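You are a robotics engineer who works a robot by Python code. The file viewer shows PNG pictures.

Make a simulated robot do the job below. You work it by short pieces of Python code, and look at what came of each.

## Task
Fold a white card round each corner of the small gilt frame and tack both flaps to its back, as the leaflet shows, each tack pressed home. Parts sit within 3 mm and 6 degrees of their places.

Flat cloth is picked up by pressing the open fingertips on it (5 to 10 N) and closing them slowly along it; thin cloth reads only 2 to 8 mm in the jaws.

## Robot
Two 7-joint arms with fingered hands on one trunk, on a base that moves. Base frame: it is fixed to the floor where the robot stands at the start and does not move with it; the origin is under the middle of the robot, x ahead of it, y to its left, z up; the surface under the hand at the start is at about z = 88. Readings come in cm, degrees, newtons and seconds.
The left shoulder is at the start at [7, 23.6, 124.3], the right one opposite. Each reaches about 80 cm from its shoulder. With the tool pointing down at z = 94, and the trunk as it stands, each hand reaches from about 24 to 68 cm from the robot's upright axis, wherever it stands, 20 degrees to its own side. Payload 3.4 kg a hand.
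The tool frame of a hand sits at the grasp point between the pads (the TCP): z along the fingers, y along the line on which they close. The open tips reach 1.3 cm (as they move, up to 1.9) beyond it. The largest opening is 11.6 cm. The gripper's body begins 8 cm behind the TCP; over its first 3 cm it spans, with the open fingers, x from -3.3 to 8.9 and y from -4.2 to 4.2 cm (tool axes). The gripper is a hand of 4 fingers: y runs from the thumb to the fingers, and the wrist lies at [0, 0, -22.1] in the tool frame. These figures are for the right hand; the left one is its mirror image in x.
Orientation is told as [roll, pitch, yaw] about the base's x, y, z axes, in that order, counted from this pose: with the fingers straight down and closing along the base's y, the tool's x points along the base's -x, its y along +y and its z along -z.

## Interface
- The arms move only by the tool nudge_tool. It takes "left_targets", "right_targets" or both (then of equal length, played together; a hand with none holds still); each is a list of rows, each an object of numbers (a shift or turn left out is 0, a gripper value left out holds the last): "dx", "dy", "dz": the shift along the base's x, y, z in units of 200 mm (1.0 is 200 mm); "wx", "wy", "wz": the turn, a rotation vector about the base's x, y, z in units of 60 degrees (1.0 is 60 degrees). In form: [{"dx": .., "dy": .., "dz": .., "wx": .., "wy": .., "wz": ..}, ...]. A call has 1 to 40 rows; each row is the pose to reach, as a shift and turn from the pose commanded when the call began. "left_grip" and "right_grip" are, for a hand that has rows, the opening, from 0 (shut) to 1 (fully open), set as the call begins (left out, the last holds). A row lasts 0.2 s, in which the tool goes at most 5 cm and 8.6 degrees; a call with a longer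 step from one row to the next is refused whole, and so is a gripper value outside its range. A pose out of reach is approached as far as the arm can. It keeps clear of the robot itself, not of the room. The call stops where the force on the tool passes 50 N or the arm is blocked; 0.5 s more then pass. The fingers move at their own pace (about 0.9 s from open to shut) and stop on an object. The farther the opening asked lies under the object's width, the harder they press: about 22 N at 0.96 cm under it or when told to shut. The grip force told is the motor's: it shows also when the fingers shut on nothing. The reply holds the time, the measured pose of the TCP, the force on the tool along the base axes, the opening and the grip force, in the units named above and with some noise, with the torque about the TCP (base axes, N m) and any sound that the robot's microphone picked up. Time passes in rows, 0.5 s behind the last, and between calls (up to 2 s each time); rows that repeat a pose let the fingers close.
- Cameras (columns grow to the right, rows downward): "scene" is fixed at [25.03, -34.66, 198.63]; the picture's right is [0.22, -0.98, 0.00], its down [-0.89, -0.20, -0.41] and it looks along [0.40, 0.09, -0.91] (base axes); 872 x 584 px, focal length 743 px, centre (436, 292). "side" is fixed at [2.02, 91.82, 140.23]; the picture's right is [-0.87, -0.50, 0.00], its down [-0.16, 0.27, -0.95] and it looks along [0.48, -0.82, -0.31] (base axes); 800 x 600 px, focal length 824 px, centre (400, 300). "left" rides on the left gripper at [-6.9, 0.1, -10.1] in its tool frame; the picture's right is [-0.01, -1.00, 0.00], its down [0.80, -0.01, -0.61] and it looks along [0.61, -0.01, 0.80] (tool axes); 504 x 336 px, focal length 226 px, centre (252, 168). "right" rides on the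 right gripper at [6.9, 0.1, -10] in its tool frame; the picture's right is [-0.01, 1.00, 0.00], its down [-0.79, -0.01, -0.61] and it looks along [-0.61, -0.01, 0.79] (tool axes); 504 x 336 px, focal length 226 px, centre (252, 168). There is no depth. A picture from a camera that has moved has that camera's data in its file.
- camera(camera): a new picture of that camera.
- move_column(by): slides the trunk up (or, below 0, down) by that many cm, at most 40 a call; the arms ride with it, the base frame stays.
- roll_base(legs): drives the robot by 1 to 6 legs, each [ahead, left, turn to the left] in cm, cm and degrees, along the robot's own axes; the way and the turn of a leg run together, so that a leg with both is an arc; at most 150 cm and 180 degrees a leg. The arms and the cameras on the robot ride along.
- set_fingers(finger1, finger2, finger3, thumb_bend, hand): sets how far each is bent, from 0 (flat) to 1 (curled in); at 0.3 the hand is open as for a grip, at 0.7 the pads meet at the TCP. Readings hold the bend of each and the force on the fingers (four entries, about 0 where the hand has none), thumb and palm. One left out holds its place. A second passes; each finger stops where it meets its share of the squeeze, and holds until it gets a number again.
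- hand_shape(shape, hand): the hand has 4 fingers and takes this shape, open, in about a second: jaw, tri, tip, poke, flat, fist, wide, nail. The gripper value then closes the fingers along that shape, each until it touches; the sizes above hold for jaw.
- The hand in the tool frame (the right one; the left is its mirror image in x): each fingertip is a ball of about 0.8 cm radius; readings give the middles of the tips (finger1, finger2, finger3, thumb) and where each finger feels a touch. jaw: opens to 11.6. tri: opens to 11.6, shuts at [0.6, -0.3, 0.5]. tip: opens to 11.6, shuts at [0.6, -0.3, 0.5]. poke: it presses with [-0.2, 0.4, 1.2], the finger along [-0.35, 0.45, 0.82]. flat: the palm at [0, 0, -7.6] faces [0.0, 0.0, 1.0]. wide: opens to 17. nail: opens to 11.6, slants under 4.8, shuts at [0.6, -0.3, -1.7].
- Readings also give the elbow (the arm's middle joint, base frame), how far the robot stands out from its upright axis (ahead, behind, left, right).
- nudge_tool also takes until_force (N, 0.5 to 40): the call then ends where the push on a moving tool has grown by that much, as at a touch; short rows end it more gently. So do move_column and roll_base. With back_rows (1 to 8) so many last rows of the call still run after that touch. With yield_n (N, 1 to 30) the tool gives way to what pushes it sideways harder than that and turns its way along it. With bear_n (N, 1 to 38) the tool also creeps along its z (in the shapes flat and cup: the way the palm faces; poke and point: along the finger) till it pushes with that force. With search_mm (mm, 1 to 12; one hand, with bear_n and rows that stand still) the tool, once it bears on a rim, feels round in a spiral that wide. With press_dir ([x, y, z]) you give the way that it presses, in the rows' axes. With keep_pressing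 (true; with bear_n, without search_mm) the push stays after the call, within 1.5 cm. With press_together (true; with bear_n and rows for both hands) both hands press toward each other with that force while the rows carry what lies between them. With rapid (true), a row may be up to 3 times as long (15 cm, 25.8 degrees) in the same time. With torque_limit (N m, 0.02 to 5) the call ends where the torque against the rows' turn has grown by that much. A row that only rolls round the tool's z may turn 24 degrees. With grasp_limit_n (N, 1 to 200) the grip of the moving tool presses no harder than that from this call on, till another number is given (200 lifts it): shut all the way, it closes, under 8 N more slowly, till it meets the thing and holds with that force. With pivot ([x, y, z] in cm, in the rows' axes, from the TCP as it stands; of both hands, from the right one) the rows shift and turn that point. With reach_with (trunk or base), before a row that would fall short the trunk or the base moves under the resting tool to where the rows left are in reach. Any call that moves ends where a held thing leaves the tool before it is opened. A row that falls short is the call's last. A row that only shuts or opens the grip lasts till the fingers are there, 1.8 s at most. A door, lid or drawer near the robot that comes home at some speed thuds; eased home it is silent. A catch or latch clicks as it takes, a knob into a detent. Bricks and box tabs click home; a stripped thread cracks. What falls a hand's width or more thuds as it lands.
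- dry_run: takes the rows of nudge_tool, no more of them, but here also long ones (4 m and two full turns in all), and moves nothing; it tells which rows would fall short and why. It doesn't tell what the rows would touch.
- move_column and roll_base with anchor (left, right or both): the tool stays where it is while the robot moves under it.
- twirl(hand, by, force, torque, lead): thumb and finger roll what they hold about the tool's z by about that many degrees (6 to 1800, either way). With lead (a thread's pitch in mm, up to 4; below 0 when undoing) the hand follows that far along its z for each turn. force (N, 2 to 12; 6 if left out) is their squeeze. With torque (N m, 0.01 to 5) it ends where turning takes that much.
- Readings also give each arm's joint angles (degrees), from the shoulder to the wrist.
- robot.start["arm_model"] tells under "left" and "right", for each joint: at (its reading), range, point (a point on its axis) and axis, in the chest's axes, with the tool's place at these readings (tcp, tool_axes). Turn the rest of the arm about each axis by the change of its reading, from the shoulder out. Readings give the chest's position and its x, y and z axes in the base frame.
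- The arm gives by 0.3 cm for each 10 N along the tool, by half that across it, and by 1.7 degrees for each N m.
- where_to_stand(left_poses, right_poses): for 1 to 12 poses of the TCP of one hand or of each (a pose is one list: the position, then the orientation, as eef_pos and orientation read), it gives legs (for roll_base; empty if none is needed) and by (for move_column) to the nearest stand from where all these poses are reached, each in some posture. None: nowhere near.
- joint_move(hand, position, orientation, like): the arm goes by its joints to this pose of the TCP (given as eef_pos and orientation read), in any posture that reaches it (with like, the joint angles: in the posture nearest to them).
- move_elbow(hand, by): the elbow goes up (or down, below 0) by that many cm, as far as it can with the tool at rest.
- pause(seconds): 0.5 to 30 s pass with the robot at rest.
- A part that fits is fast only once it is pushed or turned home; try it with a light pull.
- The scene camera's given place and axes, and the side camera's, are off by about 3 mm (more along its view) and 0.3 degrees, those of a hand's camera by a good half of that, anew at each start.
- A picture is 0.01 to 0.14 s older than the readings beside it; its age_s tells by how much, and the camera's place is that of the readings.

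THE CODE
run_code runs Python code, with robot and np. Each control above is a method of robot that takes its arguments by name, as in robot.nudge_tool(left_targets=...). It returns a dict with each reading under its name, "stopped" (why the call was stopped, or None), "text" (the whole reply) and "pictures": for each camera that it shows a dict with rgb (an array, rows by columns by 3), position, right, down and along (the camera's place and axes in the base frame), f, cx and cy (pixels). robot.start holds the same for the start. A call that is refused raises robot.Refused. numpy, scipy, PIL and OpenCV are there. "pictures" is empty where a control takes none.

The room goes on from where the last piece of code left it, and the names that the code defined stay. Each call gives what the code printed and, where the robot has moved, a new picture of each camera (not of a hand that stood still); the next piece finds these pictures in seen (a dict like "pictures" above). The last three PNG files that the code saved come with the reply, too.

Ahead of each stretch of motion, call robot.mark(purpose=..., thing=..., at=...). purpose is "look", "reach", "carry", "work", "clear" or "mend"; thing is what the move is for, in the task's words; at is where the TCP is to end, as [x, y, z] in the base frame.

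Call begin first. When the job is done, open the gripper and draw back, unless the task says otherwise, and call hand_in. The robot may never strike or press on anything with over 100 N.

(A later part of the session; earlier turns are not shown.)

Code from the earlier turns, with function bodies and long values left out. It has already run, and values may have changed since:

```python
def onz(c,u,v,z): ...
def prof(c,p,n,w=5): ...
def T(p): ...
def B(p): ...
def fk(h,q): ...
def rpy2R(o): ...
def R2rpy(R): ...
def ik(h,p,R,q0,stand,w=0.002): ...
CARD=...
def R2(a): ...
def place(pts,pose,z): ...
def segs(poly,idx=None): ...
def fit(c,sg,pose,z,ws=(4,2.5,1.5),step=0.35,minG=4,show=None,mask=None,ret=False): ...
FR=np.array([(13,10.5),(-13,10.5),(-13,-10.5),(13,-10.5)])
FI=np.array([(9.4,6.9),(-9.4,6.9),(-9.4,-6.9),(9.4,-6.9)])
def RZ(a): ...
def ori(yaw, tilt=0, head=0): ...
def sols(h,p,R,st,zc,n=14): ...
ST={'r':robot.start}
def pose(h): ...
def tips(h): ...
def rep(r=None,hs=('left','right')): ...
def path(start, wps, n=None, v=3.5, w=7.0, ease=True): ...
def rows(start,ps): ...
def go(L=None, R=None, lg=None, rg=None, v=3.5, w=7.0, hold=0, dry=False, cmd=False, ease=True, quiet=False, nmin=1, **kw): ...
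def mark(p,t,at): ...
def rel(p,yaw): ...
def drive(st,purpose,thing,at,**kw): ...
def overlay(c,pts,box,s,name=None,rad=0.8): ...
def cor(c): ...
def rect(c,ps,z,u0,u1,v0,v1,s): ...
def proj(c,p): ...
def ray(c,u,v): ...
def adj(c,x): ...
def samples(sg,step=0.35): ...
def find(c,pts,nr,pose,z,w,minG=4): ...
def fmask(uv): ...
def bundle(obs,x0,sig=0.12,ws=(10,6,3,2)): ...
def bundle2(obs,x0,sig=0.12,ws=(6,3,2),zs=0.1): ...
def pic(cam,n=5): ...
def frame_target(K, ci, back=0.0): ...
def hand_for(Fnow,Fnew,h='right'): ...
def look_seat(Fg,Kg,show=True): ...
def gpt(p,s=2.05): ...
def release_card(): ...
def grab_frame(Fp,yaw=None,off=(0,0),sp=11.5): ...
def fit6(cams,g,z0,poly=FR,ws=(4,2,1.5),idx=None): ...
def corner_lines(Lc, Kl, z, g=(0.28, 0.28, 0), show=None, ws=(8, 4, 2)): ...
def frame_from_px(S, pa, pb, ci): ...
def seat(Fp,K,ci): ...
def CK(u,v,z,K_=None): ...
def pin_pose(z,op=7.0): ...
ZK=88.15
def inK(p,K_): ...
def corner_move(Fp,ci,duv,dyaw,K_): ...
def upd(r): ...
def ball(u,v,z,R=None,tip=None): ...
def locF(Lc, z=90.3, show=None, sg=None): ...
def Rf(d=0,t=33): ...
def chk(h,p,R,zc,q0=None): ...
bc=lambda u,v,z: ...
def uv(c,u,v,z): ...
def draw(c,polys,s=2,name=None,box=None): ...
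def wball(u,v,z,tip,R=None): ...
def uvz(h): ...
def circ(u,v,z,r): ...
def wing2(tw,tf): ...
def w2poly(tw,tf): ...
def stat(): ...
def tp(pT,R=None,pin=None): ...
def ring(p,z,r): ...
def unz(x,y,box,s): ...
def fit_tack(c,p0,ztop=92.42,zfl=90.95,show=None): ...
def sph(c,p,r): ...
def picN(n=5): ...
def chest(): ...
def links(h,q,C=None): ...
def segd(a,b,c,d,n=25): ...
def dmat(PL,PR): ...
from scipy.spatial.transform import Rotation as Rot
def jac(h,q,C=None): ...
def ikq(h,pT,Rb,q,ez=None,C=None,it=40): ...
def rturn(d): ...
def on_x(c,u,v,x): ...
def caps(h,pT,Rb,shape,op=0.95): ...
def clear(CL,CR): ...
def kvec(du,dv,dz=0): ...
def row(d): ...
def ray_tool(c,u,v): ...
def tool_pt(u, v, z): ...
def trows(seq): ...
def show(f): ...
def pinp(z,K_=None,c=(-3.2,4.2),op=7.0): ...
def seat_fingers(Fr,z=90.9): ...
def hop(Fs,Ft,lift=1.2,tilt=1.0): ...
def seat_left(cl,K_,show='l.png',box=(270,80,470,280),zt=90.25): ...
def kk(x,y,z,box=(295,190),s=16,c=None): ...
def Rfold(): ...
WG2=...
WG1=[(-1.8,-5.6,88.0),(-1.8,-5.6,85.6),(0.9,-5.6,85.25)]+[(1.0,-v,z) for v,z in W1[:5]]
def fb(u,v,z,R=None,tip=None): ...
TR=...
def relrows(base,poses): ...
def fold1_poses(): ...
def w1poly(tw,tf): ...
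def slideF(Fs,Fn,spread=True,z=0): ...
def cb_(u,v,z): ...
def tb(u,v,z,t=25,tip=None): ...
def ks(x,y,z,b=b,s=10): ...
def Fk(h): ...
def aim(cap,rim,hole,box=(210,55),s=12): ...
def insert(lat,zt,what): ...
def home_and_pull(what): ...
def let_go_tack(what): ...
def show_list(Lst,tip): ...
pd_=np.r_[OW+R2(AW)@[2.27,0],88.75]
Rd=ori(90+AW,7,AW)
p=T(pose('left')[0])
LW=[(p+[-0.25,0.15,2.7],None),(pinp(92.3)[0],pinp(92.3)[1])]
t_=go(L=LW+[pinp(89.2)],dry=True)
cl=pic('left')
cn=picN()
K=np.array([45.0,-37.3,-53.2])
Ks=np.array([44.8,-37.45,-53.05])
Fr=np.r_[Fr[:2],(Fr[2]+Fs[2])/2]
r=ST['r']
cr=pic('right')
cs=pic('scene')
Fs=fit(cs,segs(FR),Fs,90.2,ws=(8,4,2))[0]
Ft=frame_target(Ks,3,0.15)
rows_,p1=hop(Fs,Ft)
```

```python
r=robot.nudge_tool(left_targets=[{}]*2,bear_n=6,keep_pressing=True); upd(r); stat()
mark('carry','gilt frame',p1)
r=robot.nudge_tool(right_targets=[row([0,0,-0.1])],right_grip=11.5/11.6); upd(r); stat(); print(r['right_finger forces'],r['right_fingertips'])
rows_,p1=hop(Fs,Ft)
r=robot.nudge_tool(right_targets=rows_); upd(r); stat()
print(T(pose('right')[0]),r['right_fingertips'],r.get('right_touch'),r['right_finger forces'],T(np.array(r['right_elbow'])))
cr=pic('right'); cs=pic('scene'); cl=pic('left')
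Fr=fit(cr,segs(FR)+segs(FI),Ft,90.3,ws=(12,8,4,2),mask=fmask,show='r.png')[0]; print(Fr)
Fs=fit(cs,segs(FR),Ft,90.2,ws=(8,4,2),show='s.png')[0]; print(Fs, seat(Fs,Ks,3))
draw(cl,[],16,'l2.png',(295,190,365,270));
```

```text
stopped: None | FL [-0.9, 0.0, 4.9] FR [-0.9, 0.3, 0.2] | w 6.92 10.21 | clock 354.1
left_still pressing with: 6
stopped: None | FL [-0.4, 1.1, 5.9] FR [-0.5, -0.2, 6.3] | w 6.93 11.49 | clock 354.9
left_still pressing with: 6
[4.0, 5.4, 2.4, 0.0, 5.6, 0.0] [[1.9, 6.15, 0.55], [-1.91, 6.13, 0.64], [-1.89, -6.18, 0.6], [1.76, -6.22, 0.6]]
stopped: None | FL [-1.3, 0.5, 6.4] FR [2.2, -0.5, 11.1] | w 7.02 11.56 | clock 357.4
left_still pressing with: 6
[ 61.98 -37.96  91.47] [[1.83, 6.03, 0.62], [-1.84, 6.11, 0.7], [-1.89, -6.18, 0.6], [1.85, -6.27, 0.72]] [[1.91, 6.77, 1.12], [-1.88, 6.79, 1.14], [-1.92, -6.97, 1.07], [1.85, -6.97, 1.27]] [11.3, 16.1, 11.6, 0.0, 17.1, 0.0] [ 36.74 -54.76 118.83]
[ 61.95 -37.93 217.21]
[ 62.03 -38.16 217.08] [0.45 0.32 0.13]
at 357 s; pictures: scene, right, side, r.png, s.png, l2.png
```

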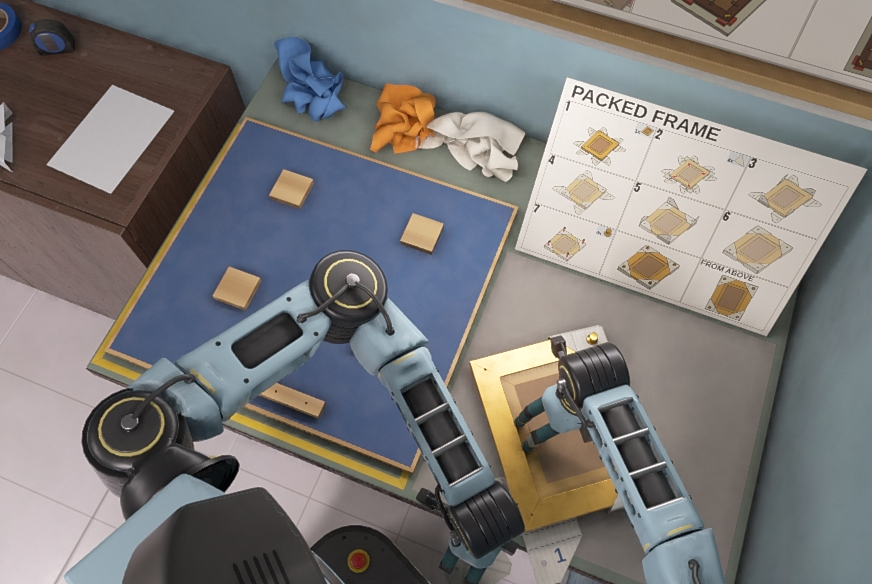

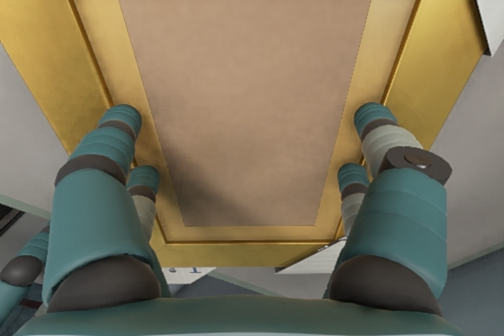

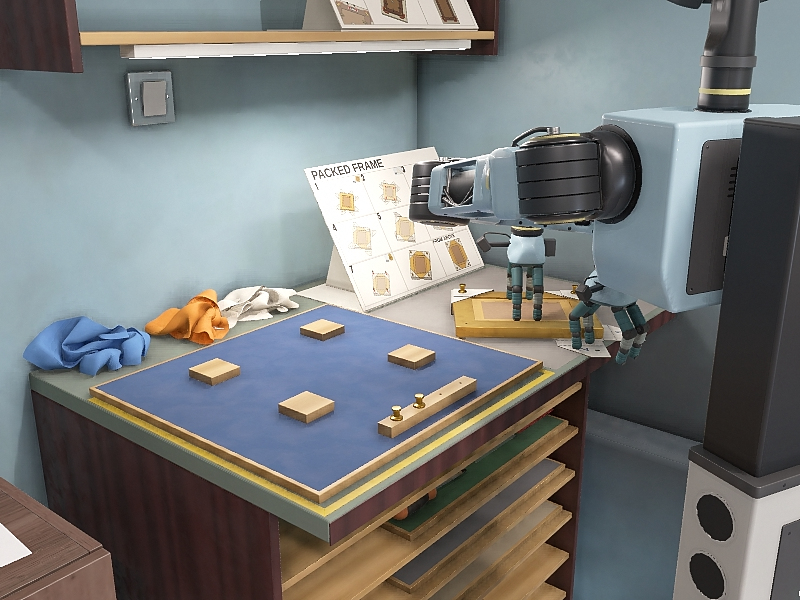

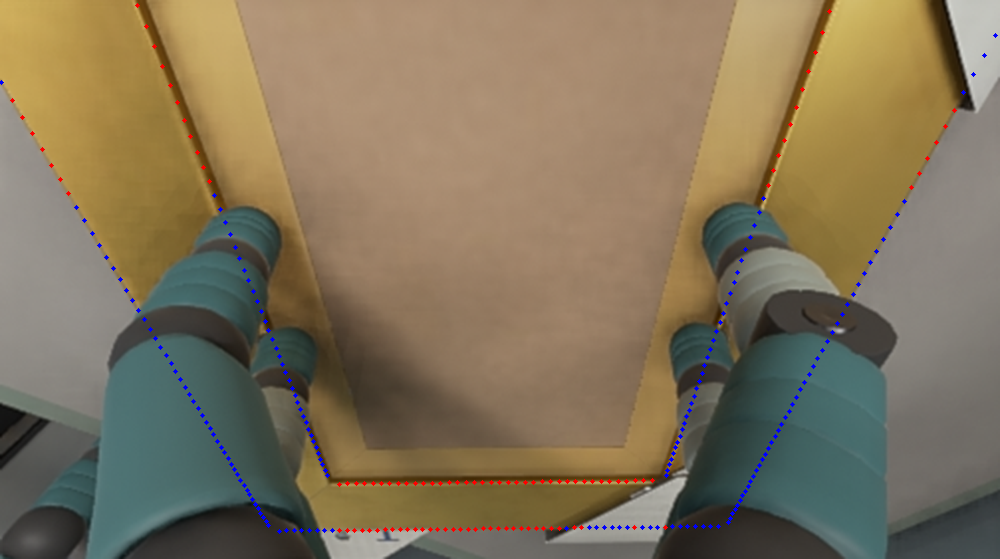

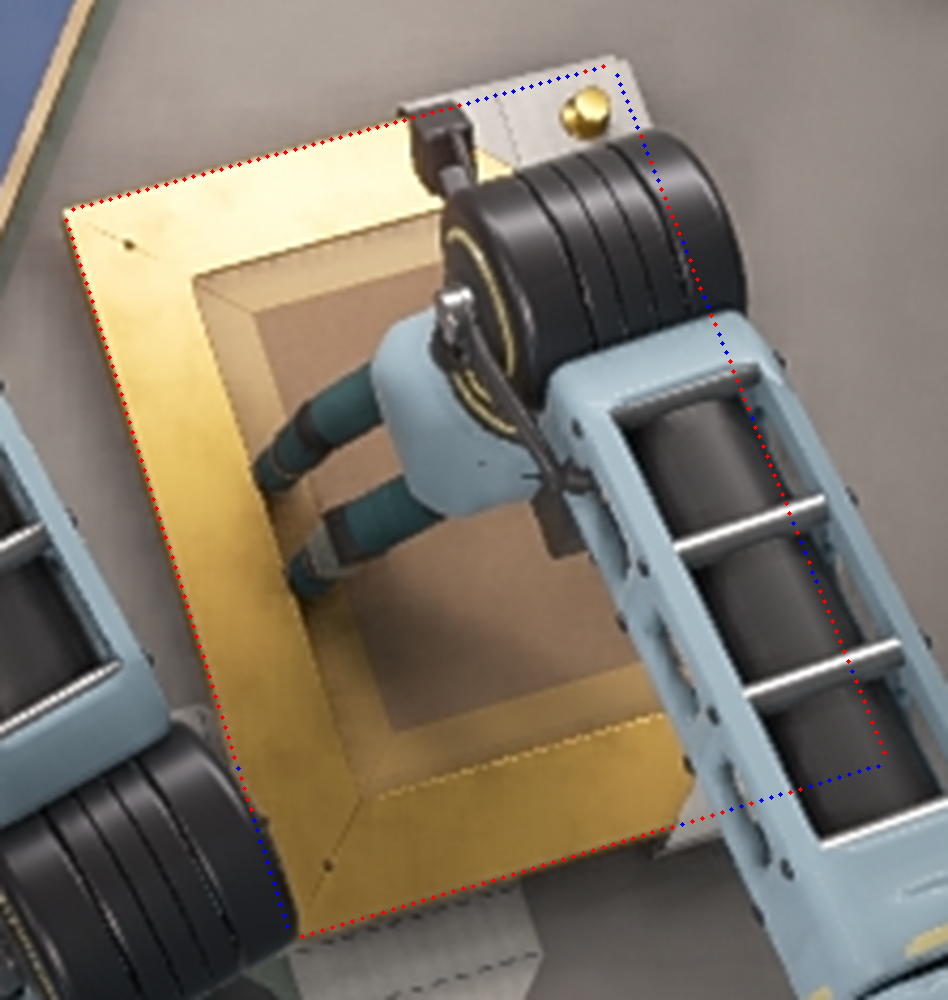

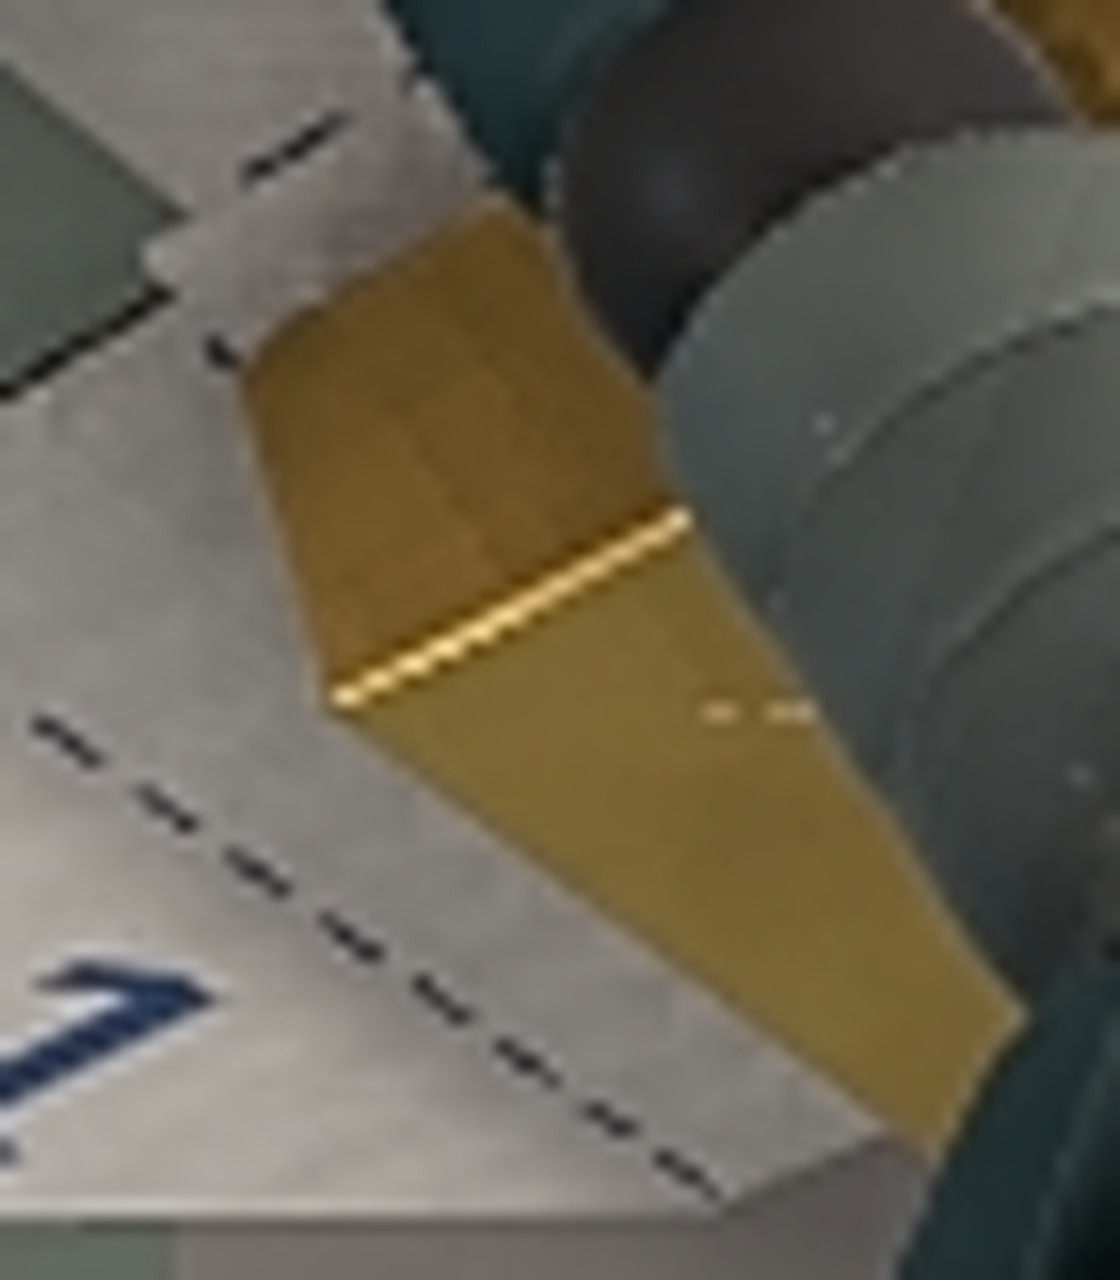

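```python
Kc=fit(cl,segs(CARD),K,ZK,ws=(6,4,2),mask=fmask); print(Kc); Kc=Kc[0]
def kk(x,y,z,box=(295,190),s=16,c=None): return inK(onz(cl if c is None else c,*unz(x,y,box,s),z),Kc)[:2].round(2)
print('crease2',kk(245,182,ZK),kk(345,120,ZK),'crease1',kk(207,343,ZK),kk(237,364,ZK),'outer1',kk(35,718,ZK),kk(722,1197,ZK),'apex',kk(143,255,ZK))
print('bottom',kk(243,365,ZK),kk(495,197,ZK))
for z in (90.1,90.2,90.3,90.4): print(z,'top',kk(333,708,z),kk(925,1160,z),kk(690,515,z))
cs=pic('scene',10); Fs=fit(cs,segs(FR),Fs,90.2,ws=(4,2))[0]; print(Fs,seat(Fs,Ks,3),fit(cs,segs(CARD),Ks,ZK,ws=(3,2)))
draw(cs,[([CK(.28,12,90.2,Ks),CK(.28,.28,90.2,Ks),CK(12,.28,90.2,Ks)],(255,0,0))],10,'s.png',(490,475,600,584));
print(robot.camera(camera='right')['text'][:300])
```

```text
(array([ 44.93, -37.58, -53.12]), 93, 139, 0.29)
crease2 [0.   0.69] [0.  1.2] crease1 [ 0.71 -0.03] [ 0.92 -0.02] outer1 [ 2.29 -2.23] [ 8.56 -2.22] apex [0.05 0.11]
bottom [ 0.94 -0.01] [0.85 1.39]
90.1 top [0.77 0.04] [ 5.51 -0.01] [0.77 1.69]
90.2 top [0.64 0.1 ] [5.33 0.05] [0.64 1.73]
90.3 top [0.51 0.16] [5.15 0.12] [0.51 1.77]
90.4 top [0.38 0.22] [4.96 0.18] [0.39 1.82]
[ 62.03 -38.16 217.06] [0.45 0.32 0.11] (array([ 44.82, -37.44, -53.1 ]), 72, 139, 0.21)
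taken
at 357 s; pictures: s.png
```

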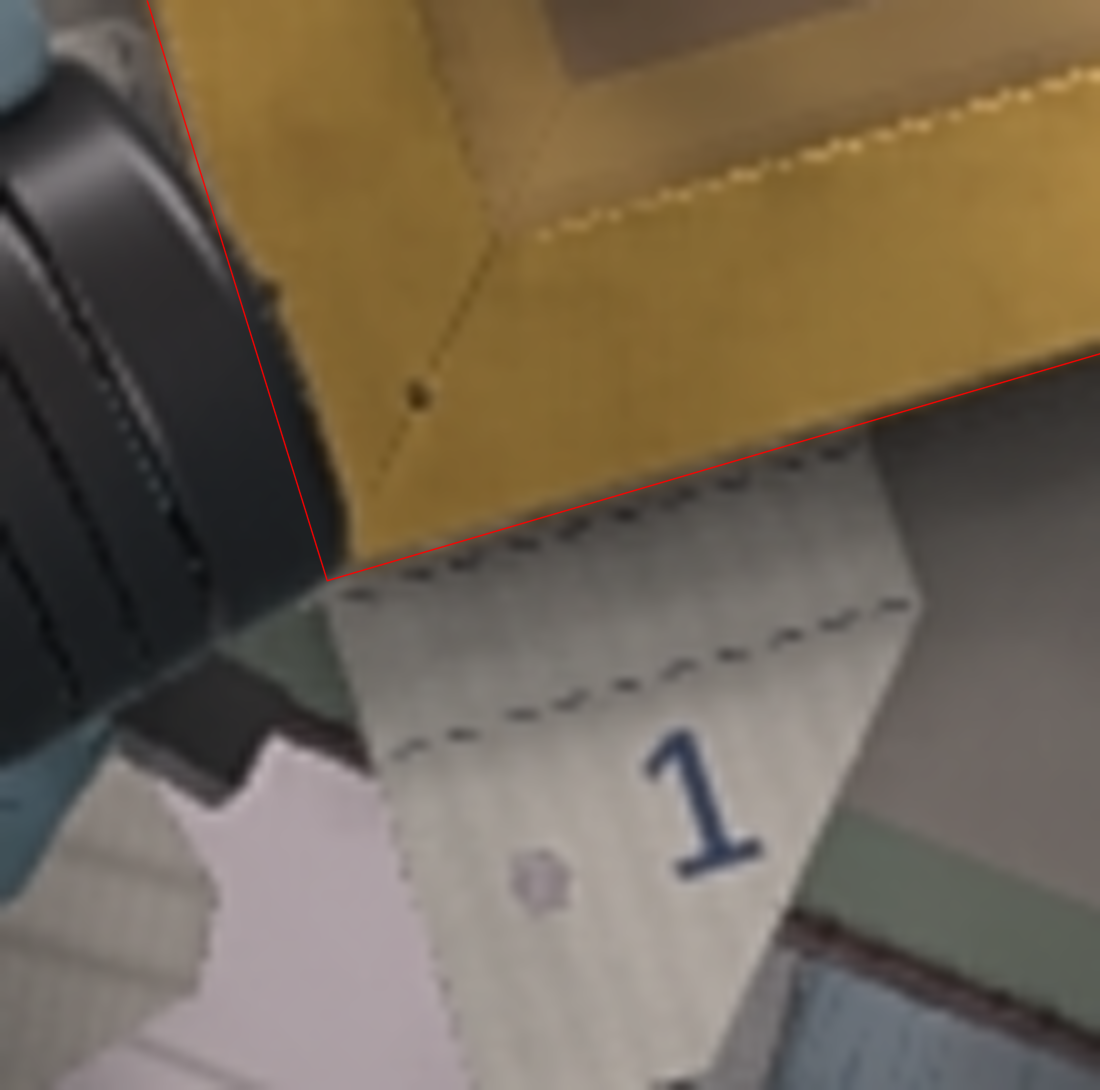

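```python
Fn=corner_move(Fs,3,(-0.17,-0.02),-0.1,Ks); print(Fn,seat(Fn,Ks,3))
tg=hand_for(Fs,Fn); p0,R0_=pose('right')
d=B(tg[0])-p0; d[2]=0; w=Rot.from_matrix(tg[1]@R0_.T).as_rotvec(degrees=True)/60
mark('carry','gilt frame',tg[0])
r=robot.nudge_tool(right_targets=[{**row(d*s),'wz':float(w[2]*s)} for s in (0.4,0.8,1)],bear_n=4); upd(r); stat()
print(r['right_fingertips'],r.get('right_touch'),r['right_finger forces'])
cs=pic('scene'); cl=pic('left')
Fs=fit(cs,segs(FR),Fn,90.2,ws=(4,2))[0]; print(Fs, seat(Fs,Ks,3))
sd=seat(Fs,Ks,3)
if abs(sd[0]-0.28)<0.13 and abs(sd[1]-0.28)<0.13:
    mark('clear','gilt frame',T(pose('right')[0])+[0,0,0.3])
    r=robot.nudge_tool(right_targets=[row([0,0,0.1]),row([0,0,0.3])],right_grip=10.0/11.6); upd(r); stat()
    cs=pic('scene'); cl=pic('left')
    Fs=fit(cs,segs(FR),Fn,90.2,ws=(4,2))[0]; print(Fs, seat(Fs,Ks,3))
draw(cl,[],16,'l2.png',(295,190,365,270));
```

```text
[ 61.91 -38.06 216.96] [0.28 0.3  0.01]
stopped: None | FL [-0.3, 0.3, 5.8] FR [1.8, -2.4, 2.3] | w 7.0 11.29 | clock 358.6
left_still pressing with: 6
[[1.89, 6.17, 0.59], [-1.88, 6.22, 0.52], [-1.89, -6.18, 0.6], [1.92, -6.13, 0.62]] [[1.93, 6.94, 1.1], [-1.77, 6.86, 1.06], [-1.92, -6.92, 1.13], [1.93, -6.95, 1.08]] [14.2, 19.7, 11.9, 0.1, 24.7, 0.0]
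[ 62.02 -38.14 217.14] [0.45 0.31 0.19]
at 359 s; pictures: scene, side, l2.png
```

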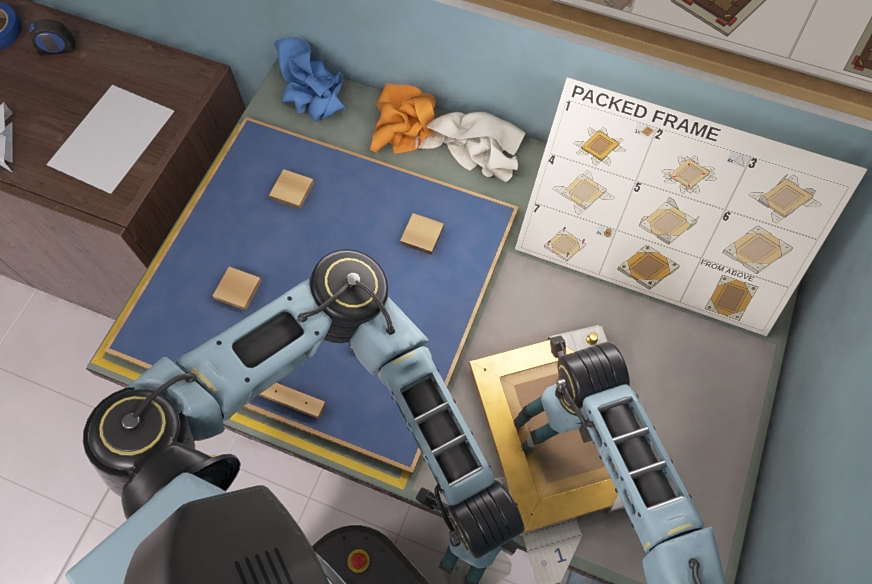

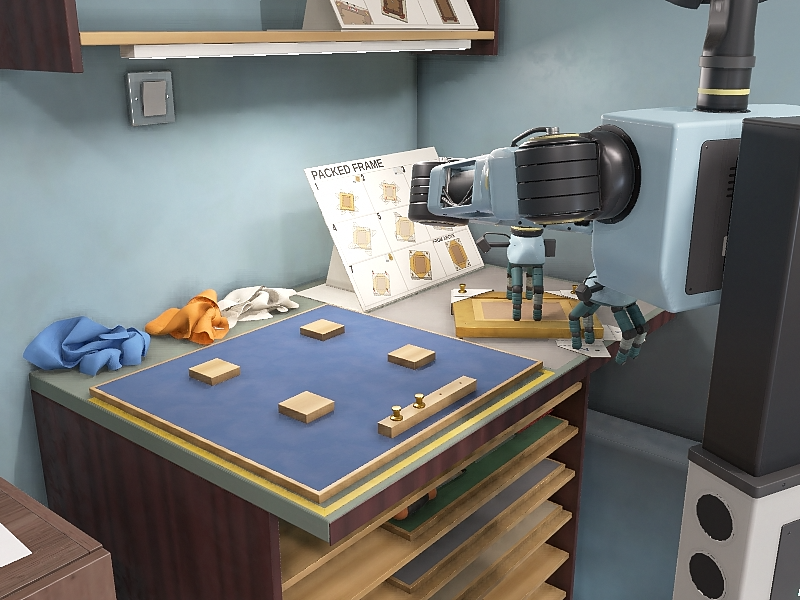

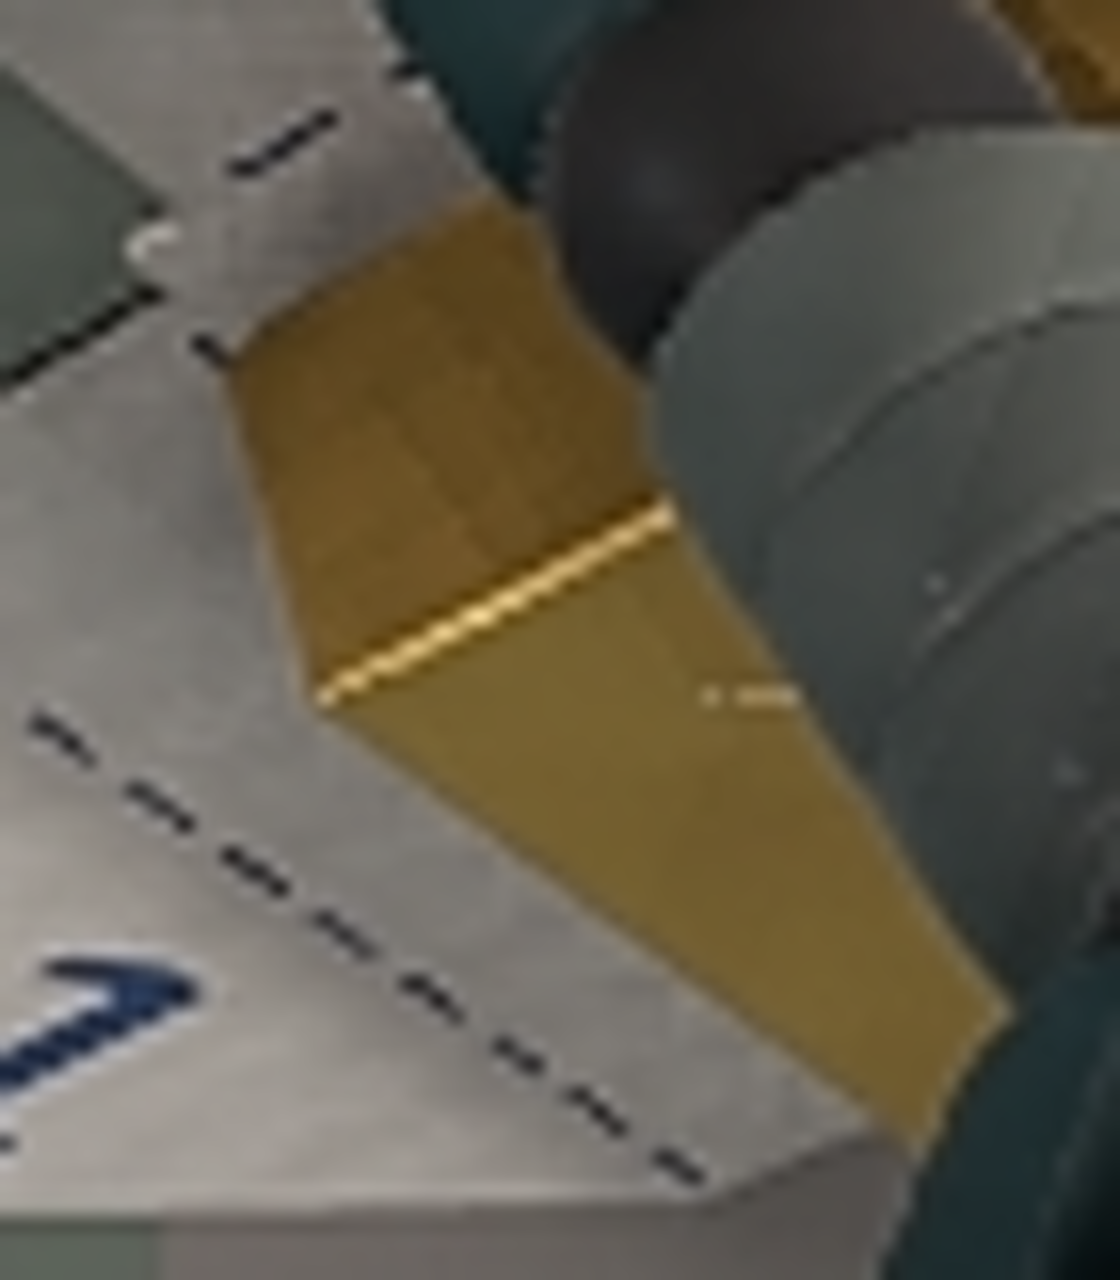

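```python
mark('carry','gilt frame',tg[0])
d=kvec(-0.2,0)
r=robot.nudge_tool(right_targets=[row(d*s) for s in (0.5,1,1)],bear_n=3); upd(r); stat()
print(r['right_fingertips'],r.get('right_touch'),r['right_finger forces'])
cs=pic('scene'); cl=pic('left')
Fs=fit(cs,segs(FR),Fn,90.2,ws=(4,2))[0]; print(Fs, seat(Fs,Ks,3))
sd=seat(Fs,Ks,3)
if abs(sd[0]-0.28)<0.13 and abs(sd[1]-0.28)<0.13:
    mark('clear','gilt frame',T(pose('right')[0])+[0,0,0.3])
    r=robot.nudge_tool(right_targets=[row([0,0,0.1]),row([0,0,0.3])],right_grip=10.0/11.6); upd(r); stat()
    cs=pic('scene'); cl=pic('left')
    Fs=fit(cs,segs(FR),Fn,90.2,ws=(4,2))[0]; print(Fs, seat(Fs,Ks,3))
draw(cl,[],16,'l2.png',(295,190,365,270));
```

```text
stopped: None | FL [-1.2, -0.2, 5.8] FR [1.3, -1.4, 3.9] | w 6.98 11.45 | clock 359.9
left_still pressing with: 6
[[1.92, 6.12, 0.69], [-1.94, 6.23, 0.7], [-1.89, -6.18, 0.6], [1.92, -6.13, 0.62]] [[1.88, 6.93, 1.22], [-1.95, 6.94, 1.17], [-1.85, -6.86, 1.13], [1.86, -6.88, 1.17]] [21.8, 21.9, 20.3, 0.0, 25.5, 0.0]
[ 61.92 -38.01 217.18] [0.3  0.3  0.23]
stopped: None | FL [-0.5, -0.7, 7.0] FR [-0.2, -0.3, 0.7] | w 7.09 10.0 | clock 361.7
left_still pressing with: 6
[ 61.92 -38.01 217.11] [0.27 0.31 0.16]
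at 362 s; pictures: scene, right, side, l2.png
```

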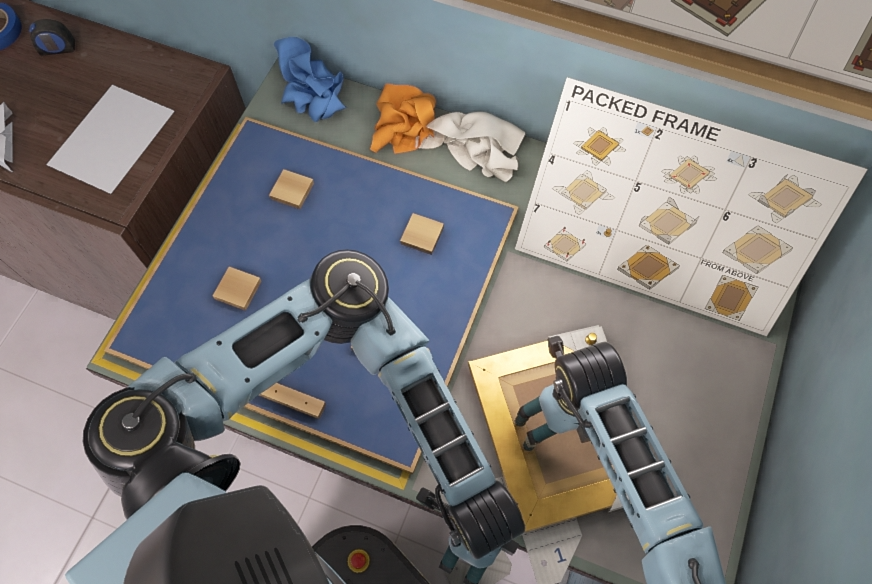

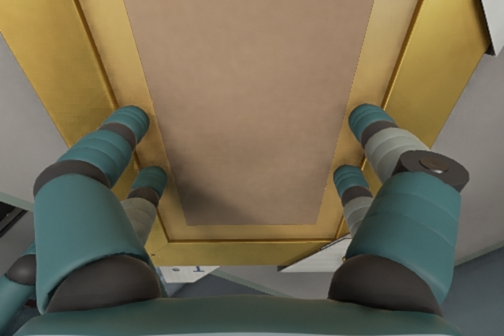

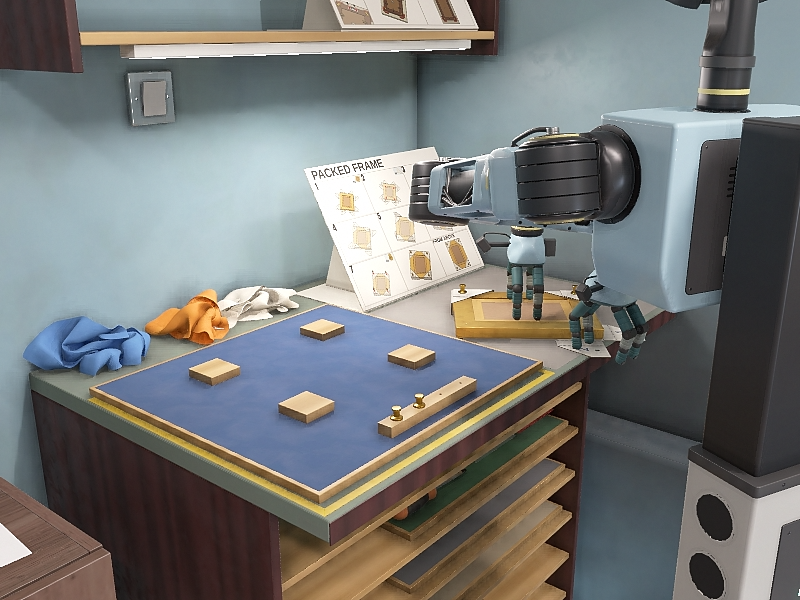

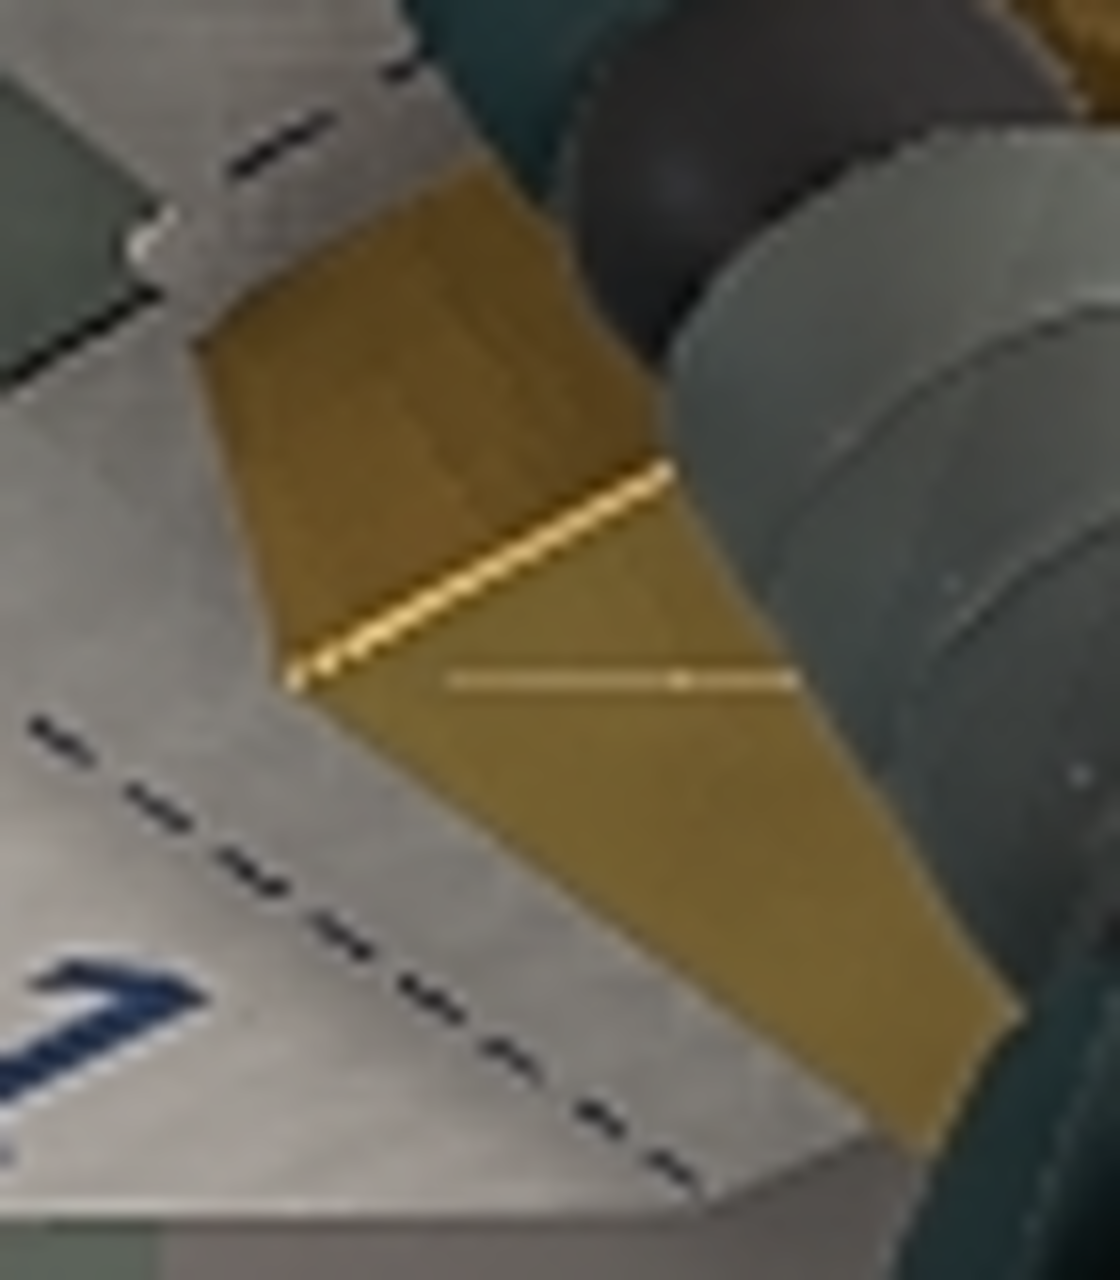

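```python
K=np.array([44.95,-37.45,-53.15]); Rc=Rf(0,25)
pL=T(pose('left')[0]); pR=T(pose('right')[0]); print(pR)
LW=[(pL+[-0.2,0.2,2.2],None),fb(-8.9,1.8,91.5)]
RW=[(pR+[0,0,0.25],None),(pR+[0,0,0.3],None)]
t_=go(L=LW,R=RW,dry=True); print(t_)
if t_.startswith('every'):
    mark('reach','wing 2 of the third card',fb(*WG2[1])[0])
    go(L=LW,R=RW,v=2.5,quiet=True); stat()
    if ST['r']['stopped'] is None:
        r=robot.move_column(by=11.3,anchor='both'); upd(r); stat(); print(r['chest position'],T(pose('right')[0]),T(pose('left')[0]))
print(go(L=[fb(*p) for p in WG2+WG1],v=2.5,dry=True))
cl=pic('left'); cn=picN()
print(fit(cl,segs(CARD),K,ZK,ws=(8,4,2),mask=fmask,show='l.png'))
print(fit(cn,segs(CARD),K,ZK+0.39,ws=(12,8,4,2),mask=fmask))
cs=pic('scene'); Fs=fit(cs,segs(FR),Fs,90.2,ws=(4,2))[0]; print(Fs, seat(Fs,Ks,3))
```

```text
[ 61.82 -37.65  91.57]
every row is in reach
left fingertips at the last pose, as now bent (base frame): [[36.6, -36.2, 92.1], [33.3, -38.0, 92.2], [36.8, -44.4, 96.8], [40.1, -42.6, 96.7]]
right fingertips at the last pose, as now bent (base frame): [[59.8, -50.8, 91.4], [56.5, -52.6, 91.4], [51.1, -42.4, 91.3], [54.4, -40.5, 91.3]]
stopped: None | FL [-0.5, 0.0, 0.1] FR [0.0, 0.4, 0.0] | w 6.88 10.0 | clock 364.3
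stopped: None | FL [-0.3, 0.1, -0.2] FR [-0.6, 1.0, 0.5] | w 6.88 10.0 | clock 366.6
[16.12, -17.72, 134.51] [ 61.92 -37.48  91.75] [ 42.37 -33.9   94.84]
every row is in reach
left fingertips at the last pose, as now bent (base frame): [[38.8, -46.4, 93.7], [35.5, -48.2, 93.8], [38.9, -54.5, 98.4], [42.2, -52.7, 98.5]]
(array([ 44.85, -37.22, -53.25]), 83, 139, 0.17)
(array([ 45.89, -37.48, -52.74]), 48, 139, 0.28)
[ 61.92 -38.   217.1 ] [0.27 0.32 0.15]
at 367 s; pictures: scene, left, side, l.png
```

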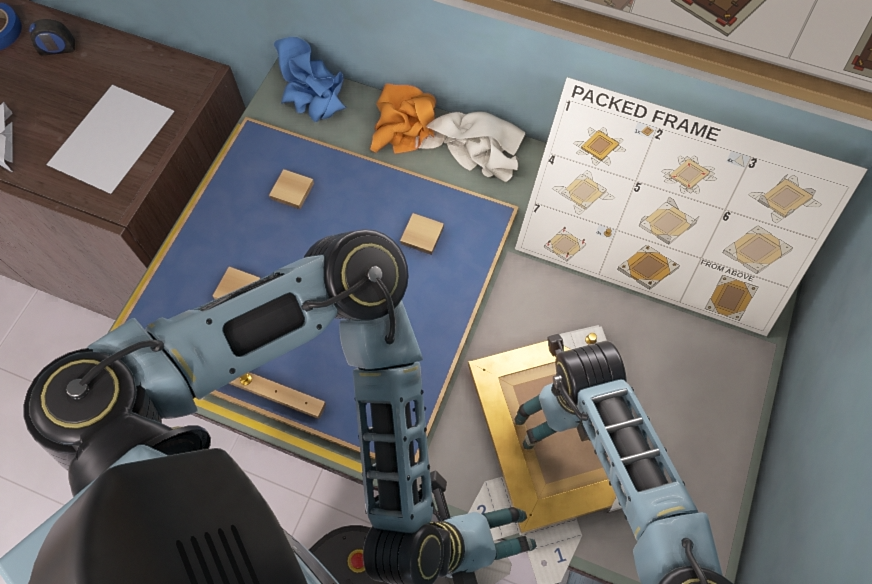

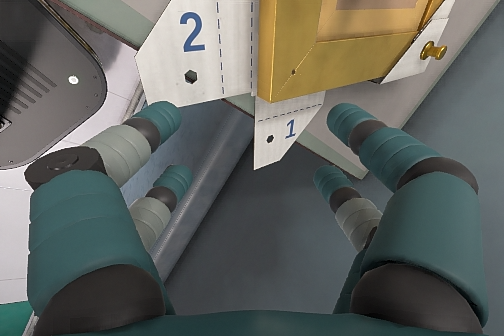

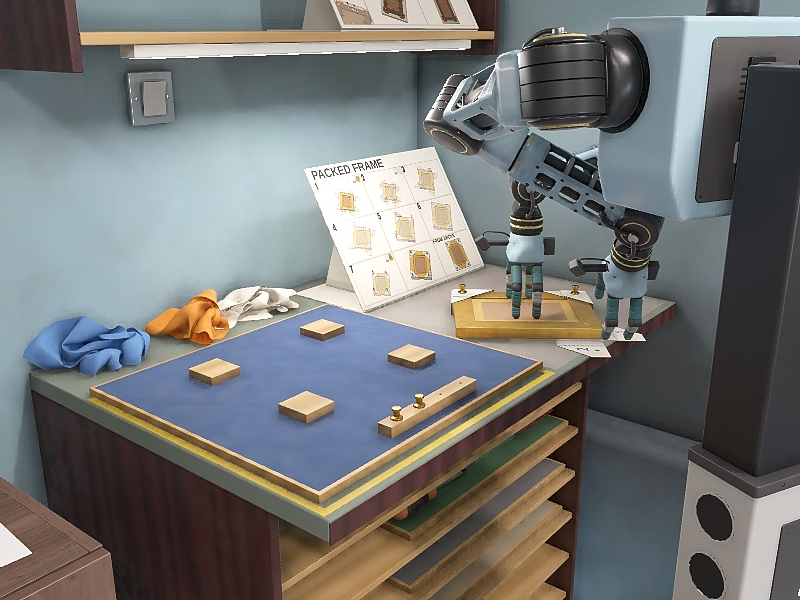

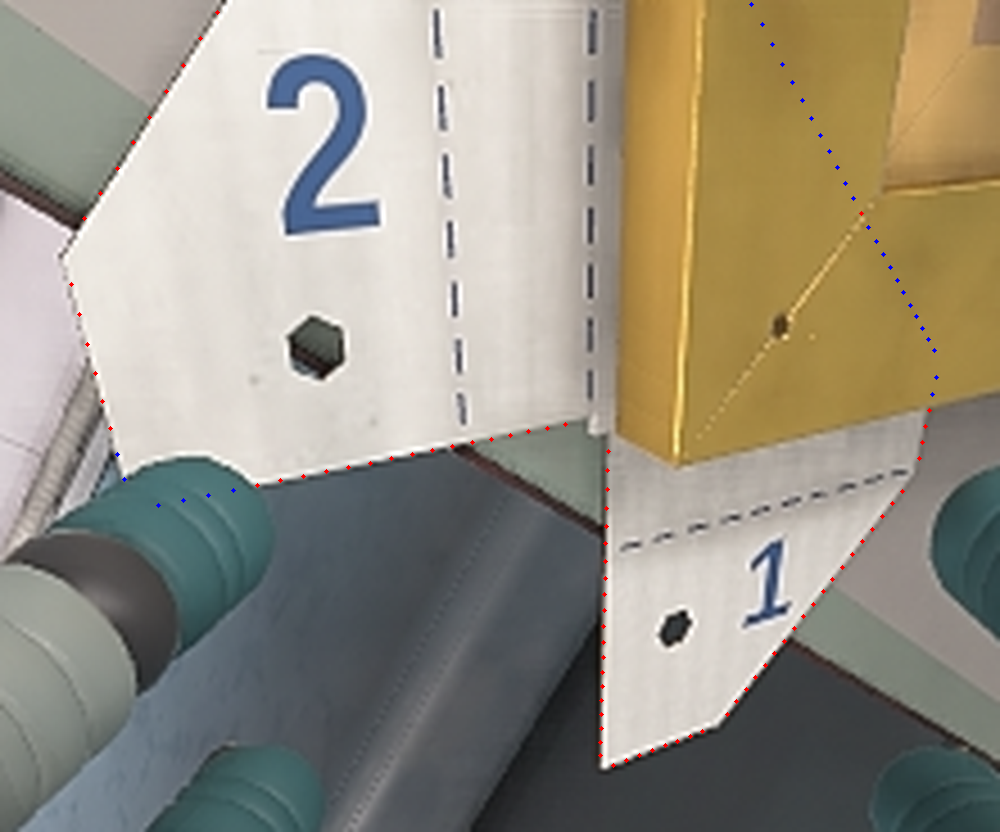

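```python
K=np.array([44.85,-37.25,-53.2]); Rc=Rf(0,25)
mark('work','wing 2 of the third card',fb(*WG2[7])[0])
pR=T(pose('right')[0])
go(L=[fb(*p) for p in WG2[:2]],R=[(np.r_[pR[:2],91.5],None),(np.r_[pR[:2],91.3],None)],lg=10,v=1.5,quiet=True); stat()
if ST['r']['stopped'] is None:
    r=robot.nudge_tool(right_targets=[{}]*2,bear_n=8,keep_pressing=True); upd(r); stat()
    print(uvz('left'),ST['r']['left_fingertips'])
    go(L=[fb(*p) for p in WG2[2:8]],v=1.0,until_force=6,quiet=True); stat()
print(uvz('left'))
cs=pic('scene'); Fs=fit(cs,segs(FR),Fs,90.2,ws=(4,2))[0]; print(Fs, seat(Fs,Ks,3))
```

```text
stopped: None | FL [-0.6, -1.1, 0.0] FR [0.4, -0.8, 0.5] | w 9.84 10.0 | clock 368.4
stopped: None | FL [-0.2, -0.5, -0.3] FR [0.8, 0.0, 7.0] | w 9.84 9.99 | clock 369.2
right_still pressing with: 8
[[-7.42  1.44 85.68]
 [-7.38 -2.43 85.7 ]
 [ 2.35 -2.33 91.85]
 [ 2.22  1.45 91.92]] [[-1.88, 5.73, 0.41], [1.99, 5.69, 0.42], [1.89, -5.82, 0.57], [-1.89, -5.75, 0.43]]
stopped: None | FL [-0.4, 1.1, -0.2] FR [0.1, -1.1, 7.9] | w 9.84 10.11 | clock 374.7
right_still pressing with: 8
[[-0.43  0.62 93.02]
 [-0.17 -3.2  93.2 ]
 [ 9.58 -3.05 99.33]
 [ 9.44  0.73 99.38]]
[ 61.93 -38.   217.04] [0.25 0.34 0.09]
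at 375 s; pictures: scene, right, left, side
```

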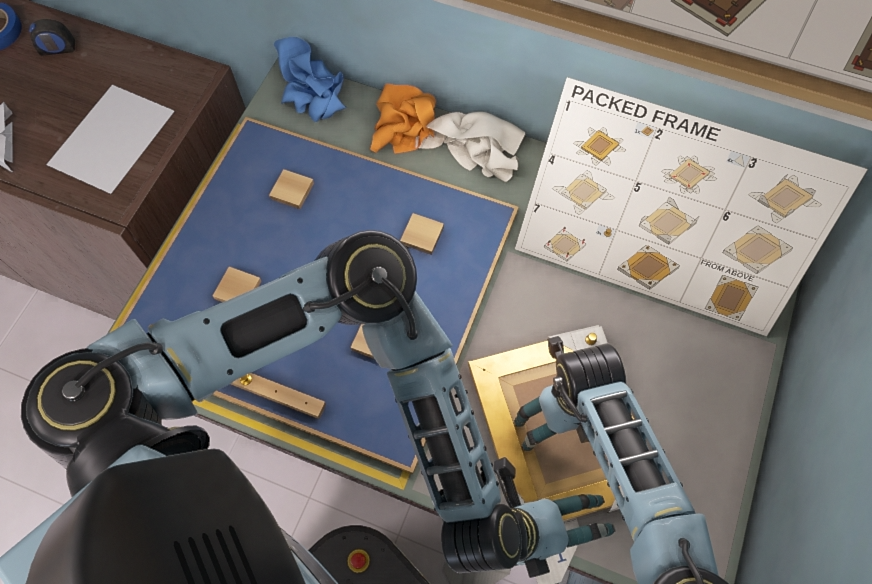

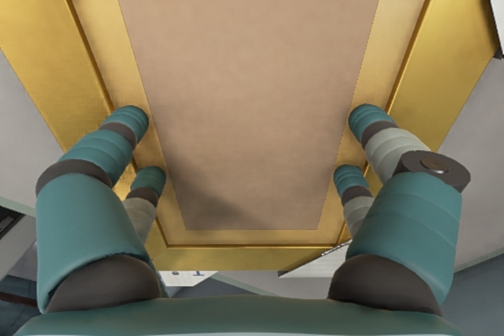

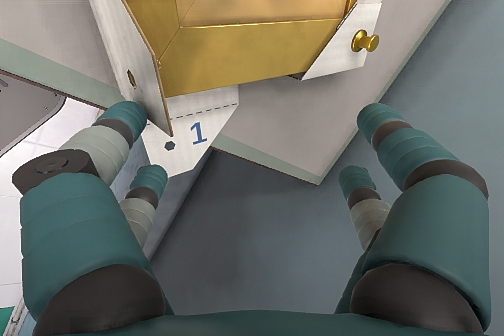

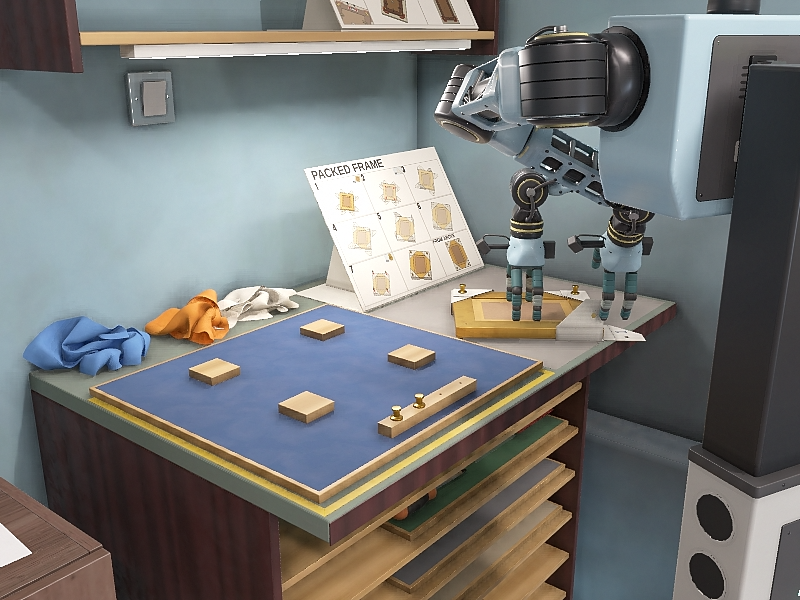

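```python
S1b=[(1.0,-5.6,87.3),(1.1,-5.2,89.2),(1.15,-3.9,90.9),(1.2,-2.4,92.2),(1.2,-0.95,92.9),(1.2,-0.3,93.0)]
BK=[(1.2,-2.6,93.0),(1.2,-5.4,92.9),(1.1,-7.4,92.9)]
t_=go(L=[fb(*p) for p in TR+S1b+BK],v=2.0,dry=True); print(t_)
if t_.startswith('every'):
    mark('reach','wing 1 of the third card',fb(*TR[-1])[0])
    go(L=[fb(*p) for p in TR],v=1.8,quiet=True); stat(); print(uvz('left'))
    if ST['r']['stopped'] is None:
        mark('work','wing 1 of the third card',fb(*S1b[-1])[0])
        go(L=[fb(*p) for p in S1b],v=1.0,until_force=6,quiet=True); stat(); print(uvz('left'))
        cl1=pic('left',2); draw(cl1,[],2,'l1.png')
    if ST['r']['stopped'] is None:
        mark('reach','wing 1 of the third card',bc(1.1,-7.1,92.8)[0])
        go(L=[fb(*p) for p in BK],v=1.8,quiet=True); stat(); print(uvz('left'))
cl=pic('left'); cs=pic('scene')
draw(cl,[(w1poly(45,45),(255,0,0)),(w2poly(40,40),(0,255,0))],2,'l.png');
draw(cs,[(w1poly(45,45),(255,0,0)),(w2poly(40,40),(0,255,0))],7,'s.png',(460,460,610,584));
Fs=fit(cs,segs(FR),Fs,90.2,ws=(4,2))[0]; print(Fs, seat(Fs,Ks,3))
```

```text
every row is in reach
left fingertips at the last pose, as now bent (base frame): [[32.7, -48.1, 92.9], [29.5, -50.0, 92.9], [34.0, -58.6, 99.2], [37.3, -56.7, 99.3]]
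stopped: None | FL [0.2, -0.7, 0.2] FR [0.0, 0.2, 7.0] | w 9.85 10.03 | clock 377.8
right_still pressing with: 8
[[ 1.01 -5.47 85.41]
 [ 1.06 -9.34 85.45]
 [10.8  -9.26 91.57]
 [10.67 -5.48 91.67]]
stopped: None | FL [-0.6, 0.1, 0.3] FR [0.1, -0.8, 7.6] | w 9.76 9.93 | clock 382.7
right_still pressing with: 8
[[ 1.26 -0.34 93.16]
 [ 1.3  -4.19 93.22]
 [11.04 -4.09 99.36]
 [10.9  -0.31 99.44]]
stopped: None | FL [0.2, -0.1, 0.4] FR [0.8, -0.8, 7.6] | w 9.82 10.0 | clock 384.4
right_still pressing with: 8
[[  1.07  -7.53  92.85]
 [  1.1  -11.41  92.97]
 [ 10.83 -11.33  99.12]
 [ 10.69  -7.55  99.21]]
[ 61.88 -37.99 216.84] [ 0.18  0.34 -0.11]
at 384 s; pictures: scene, left, side, l1.png, l.png, s.png
```

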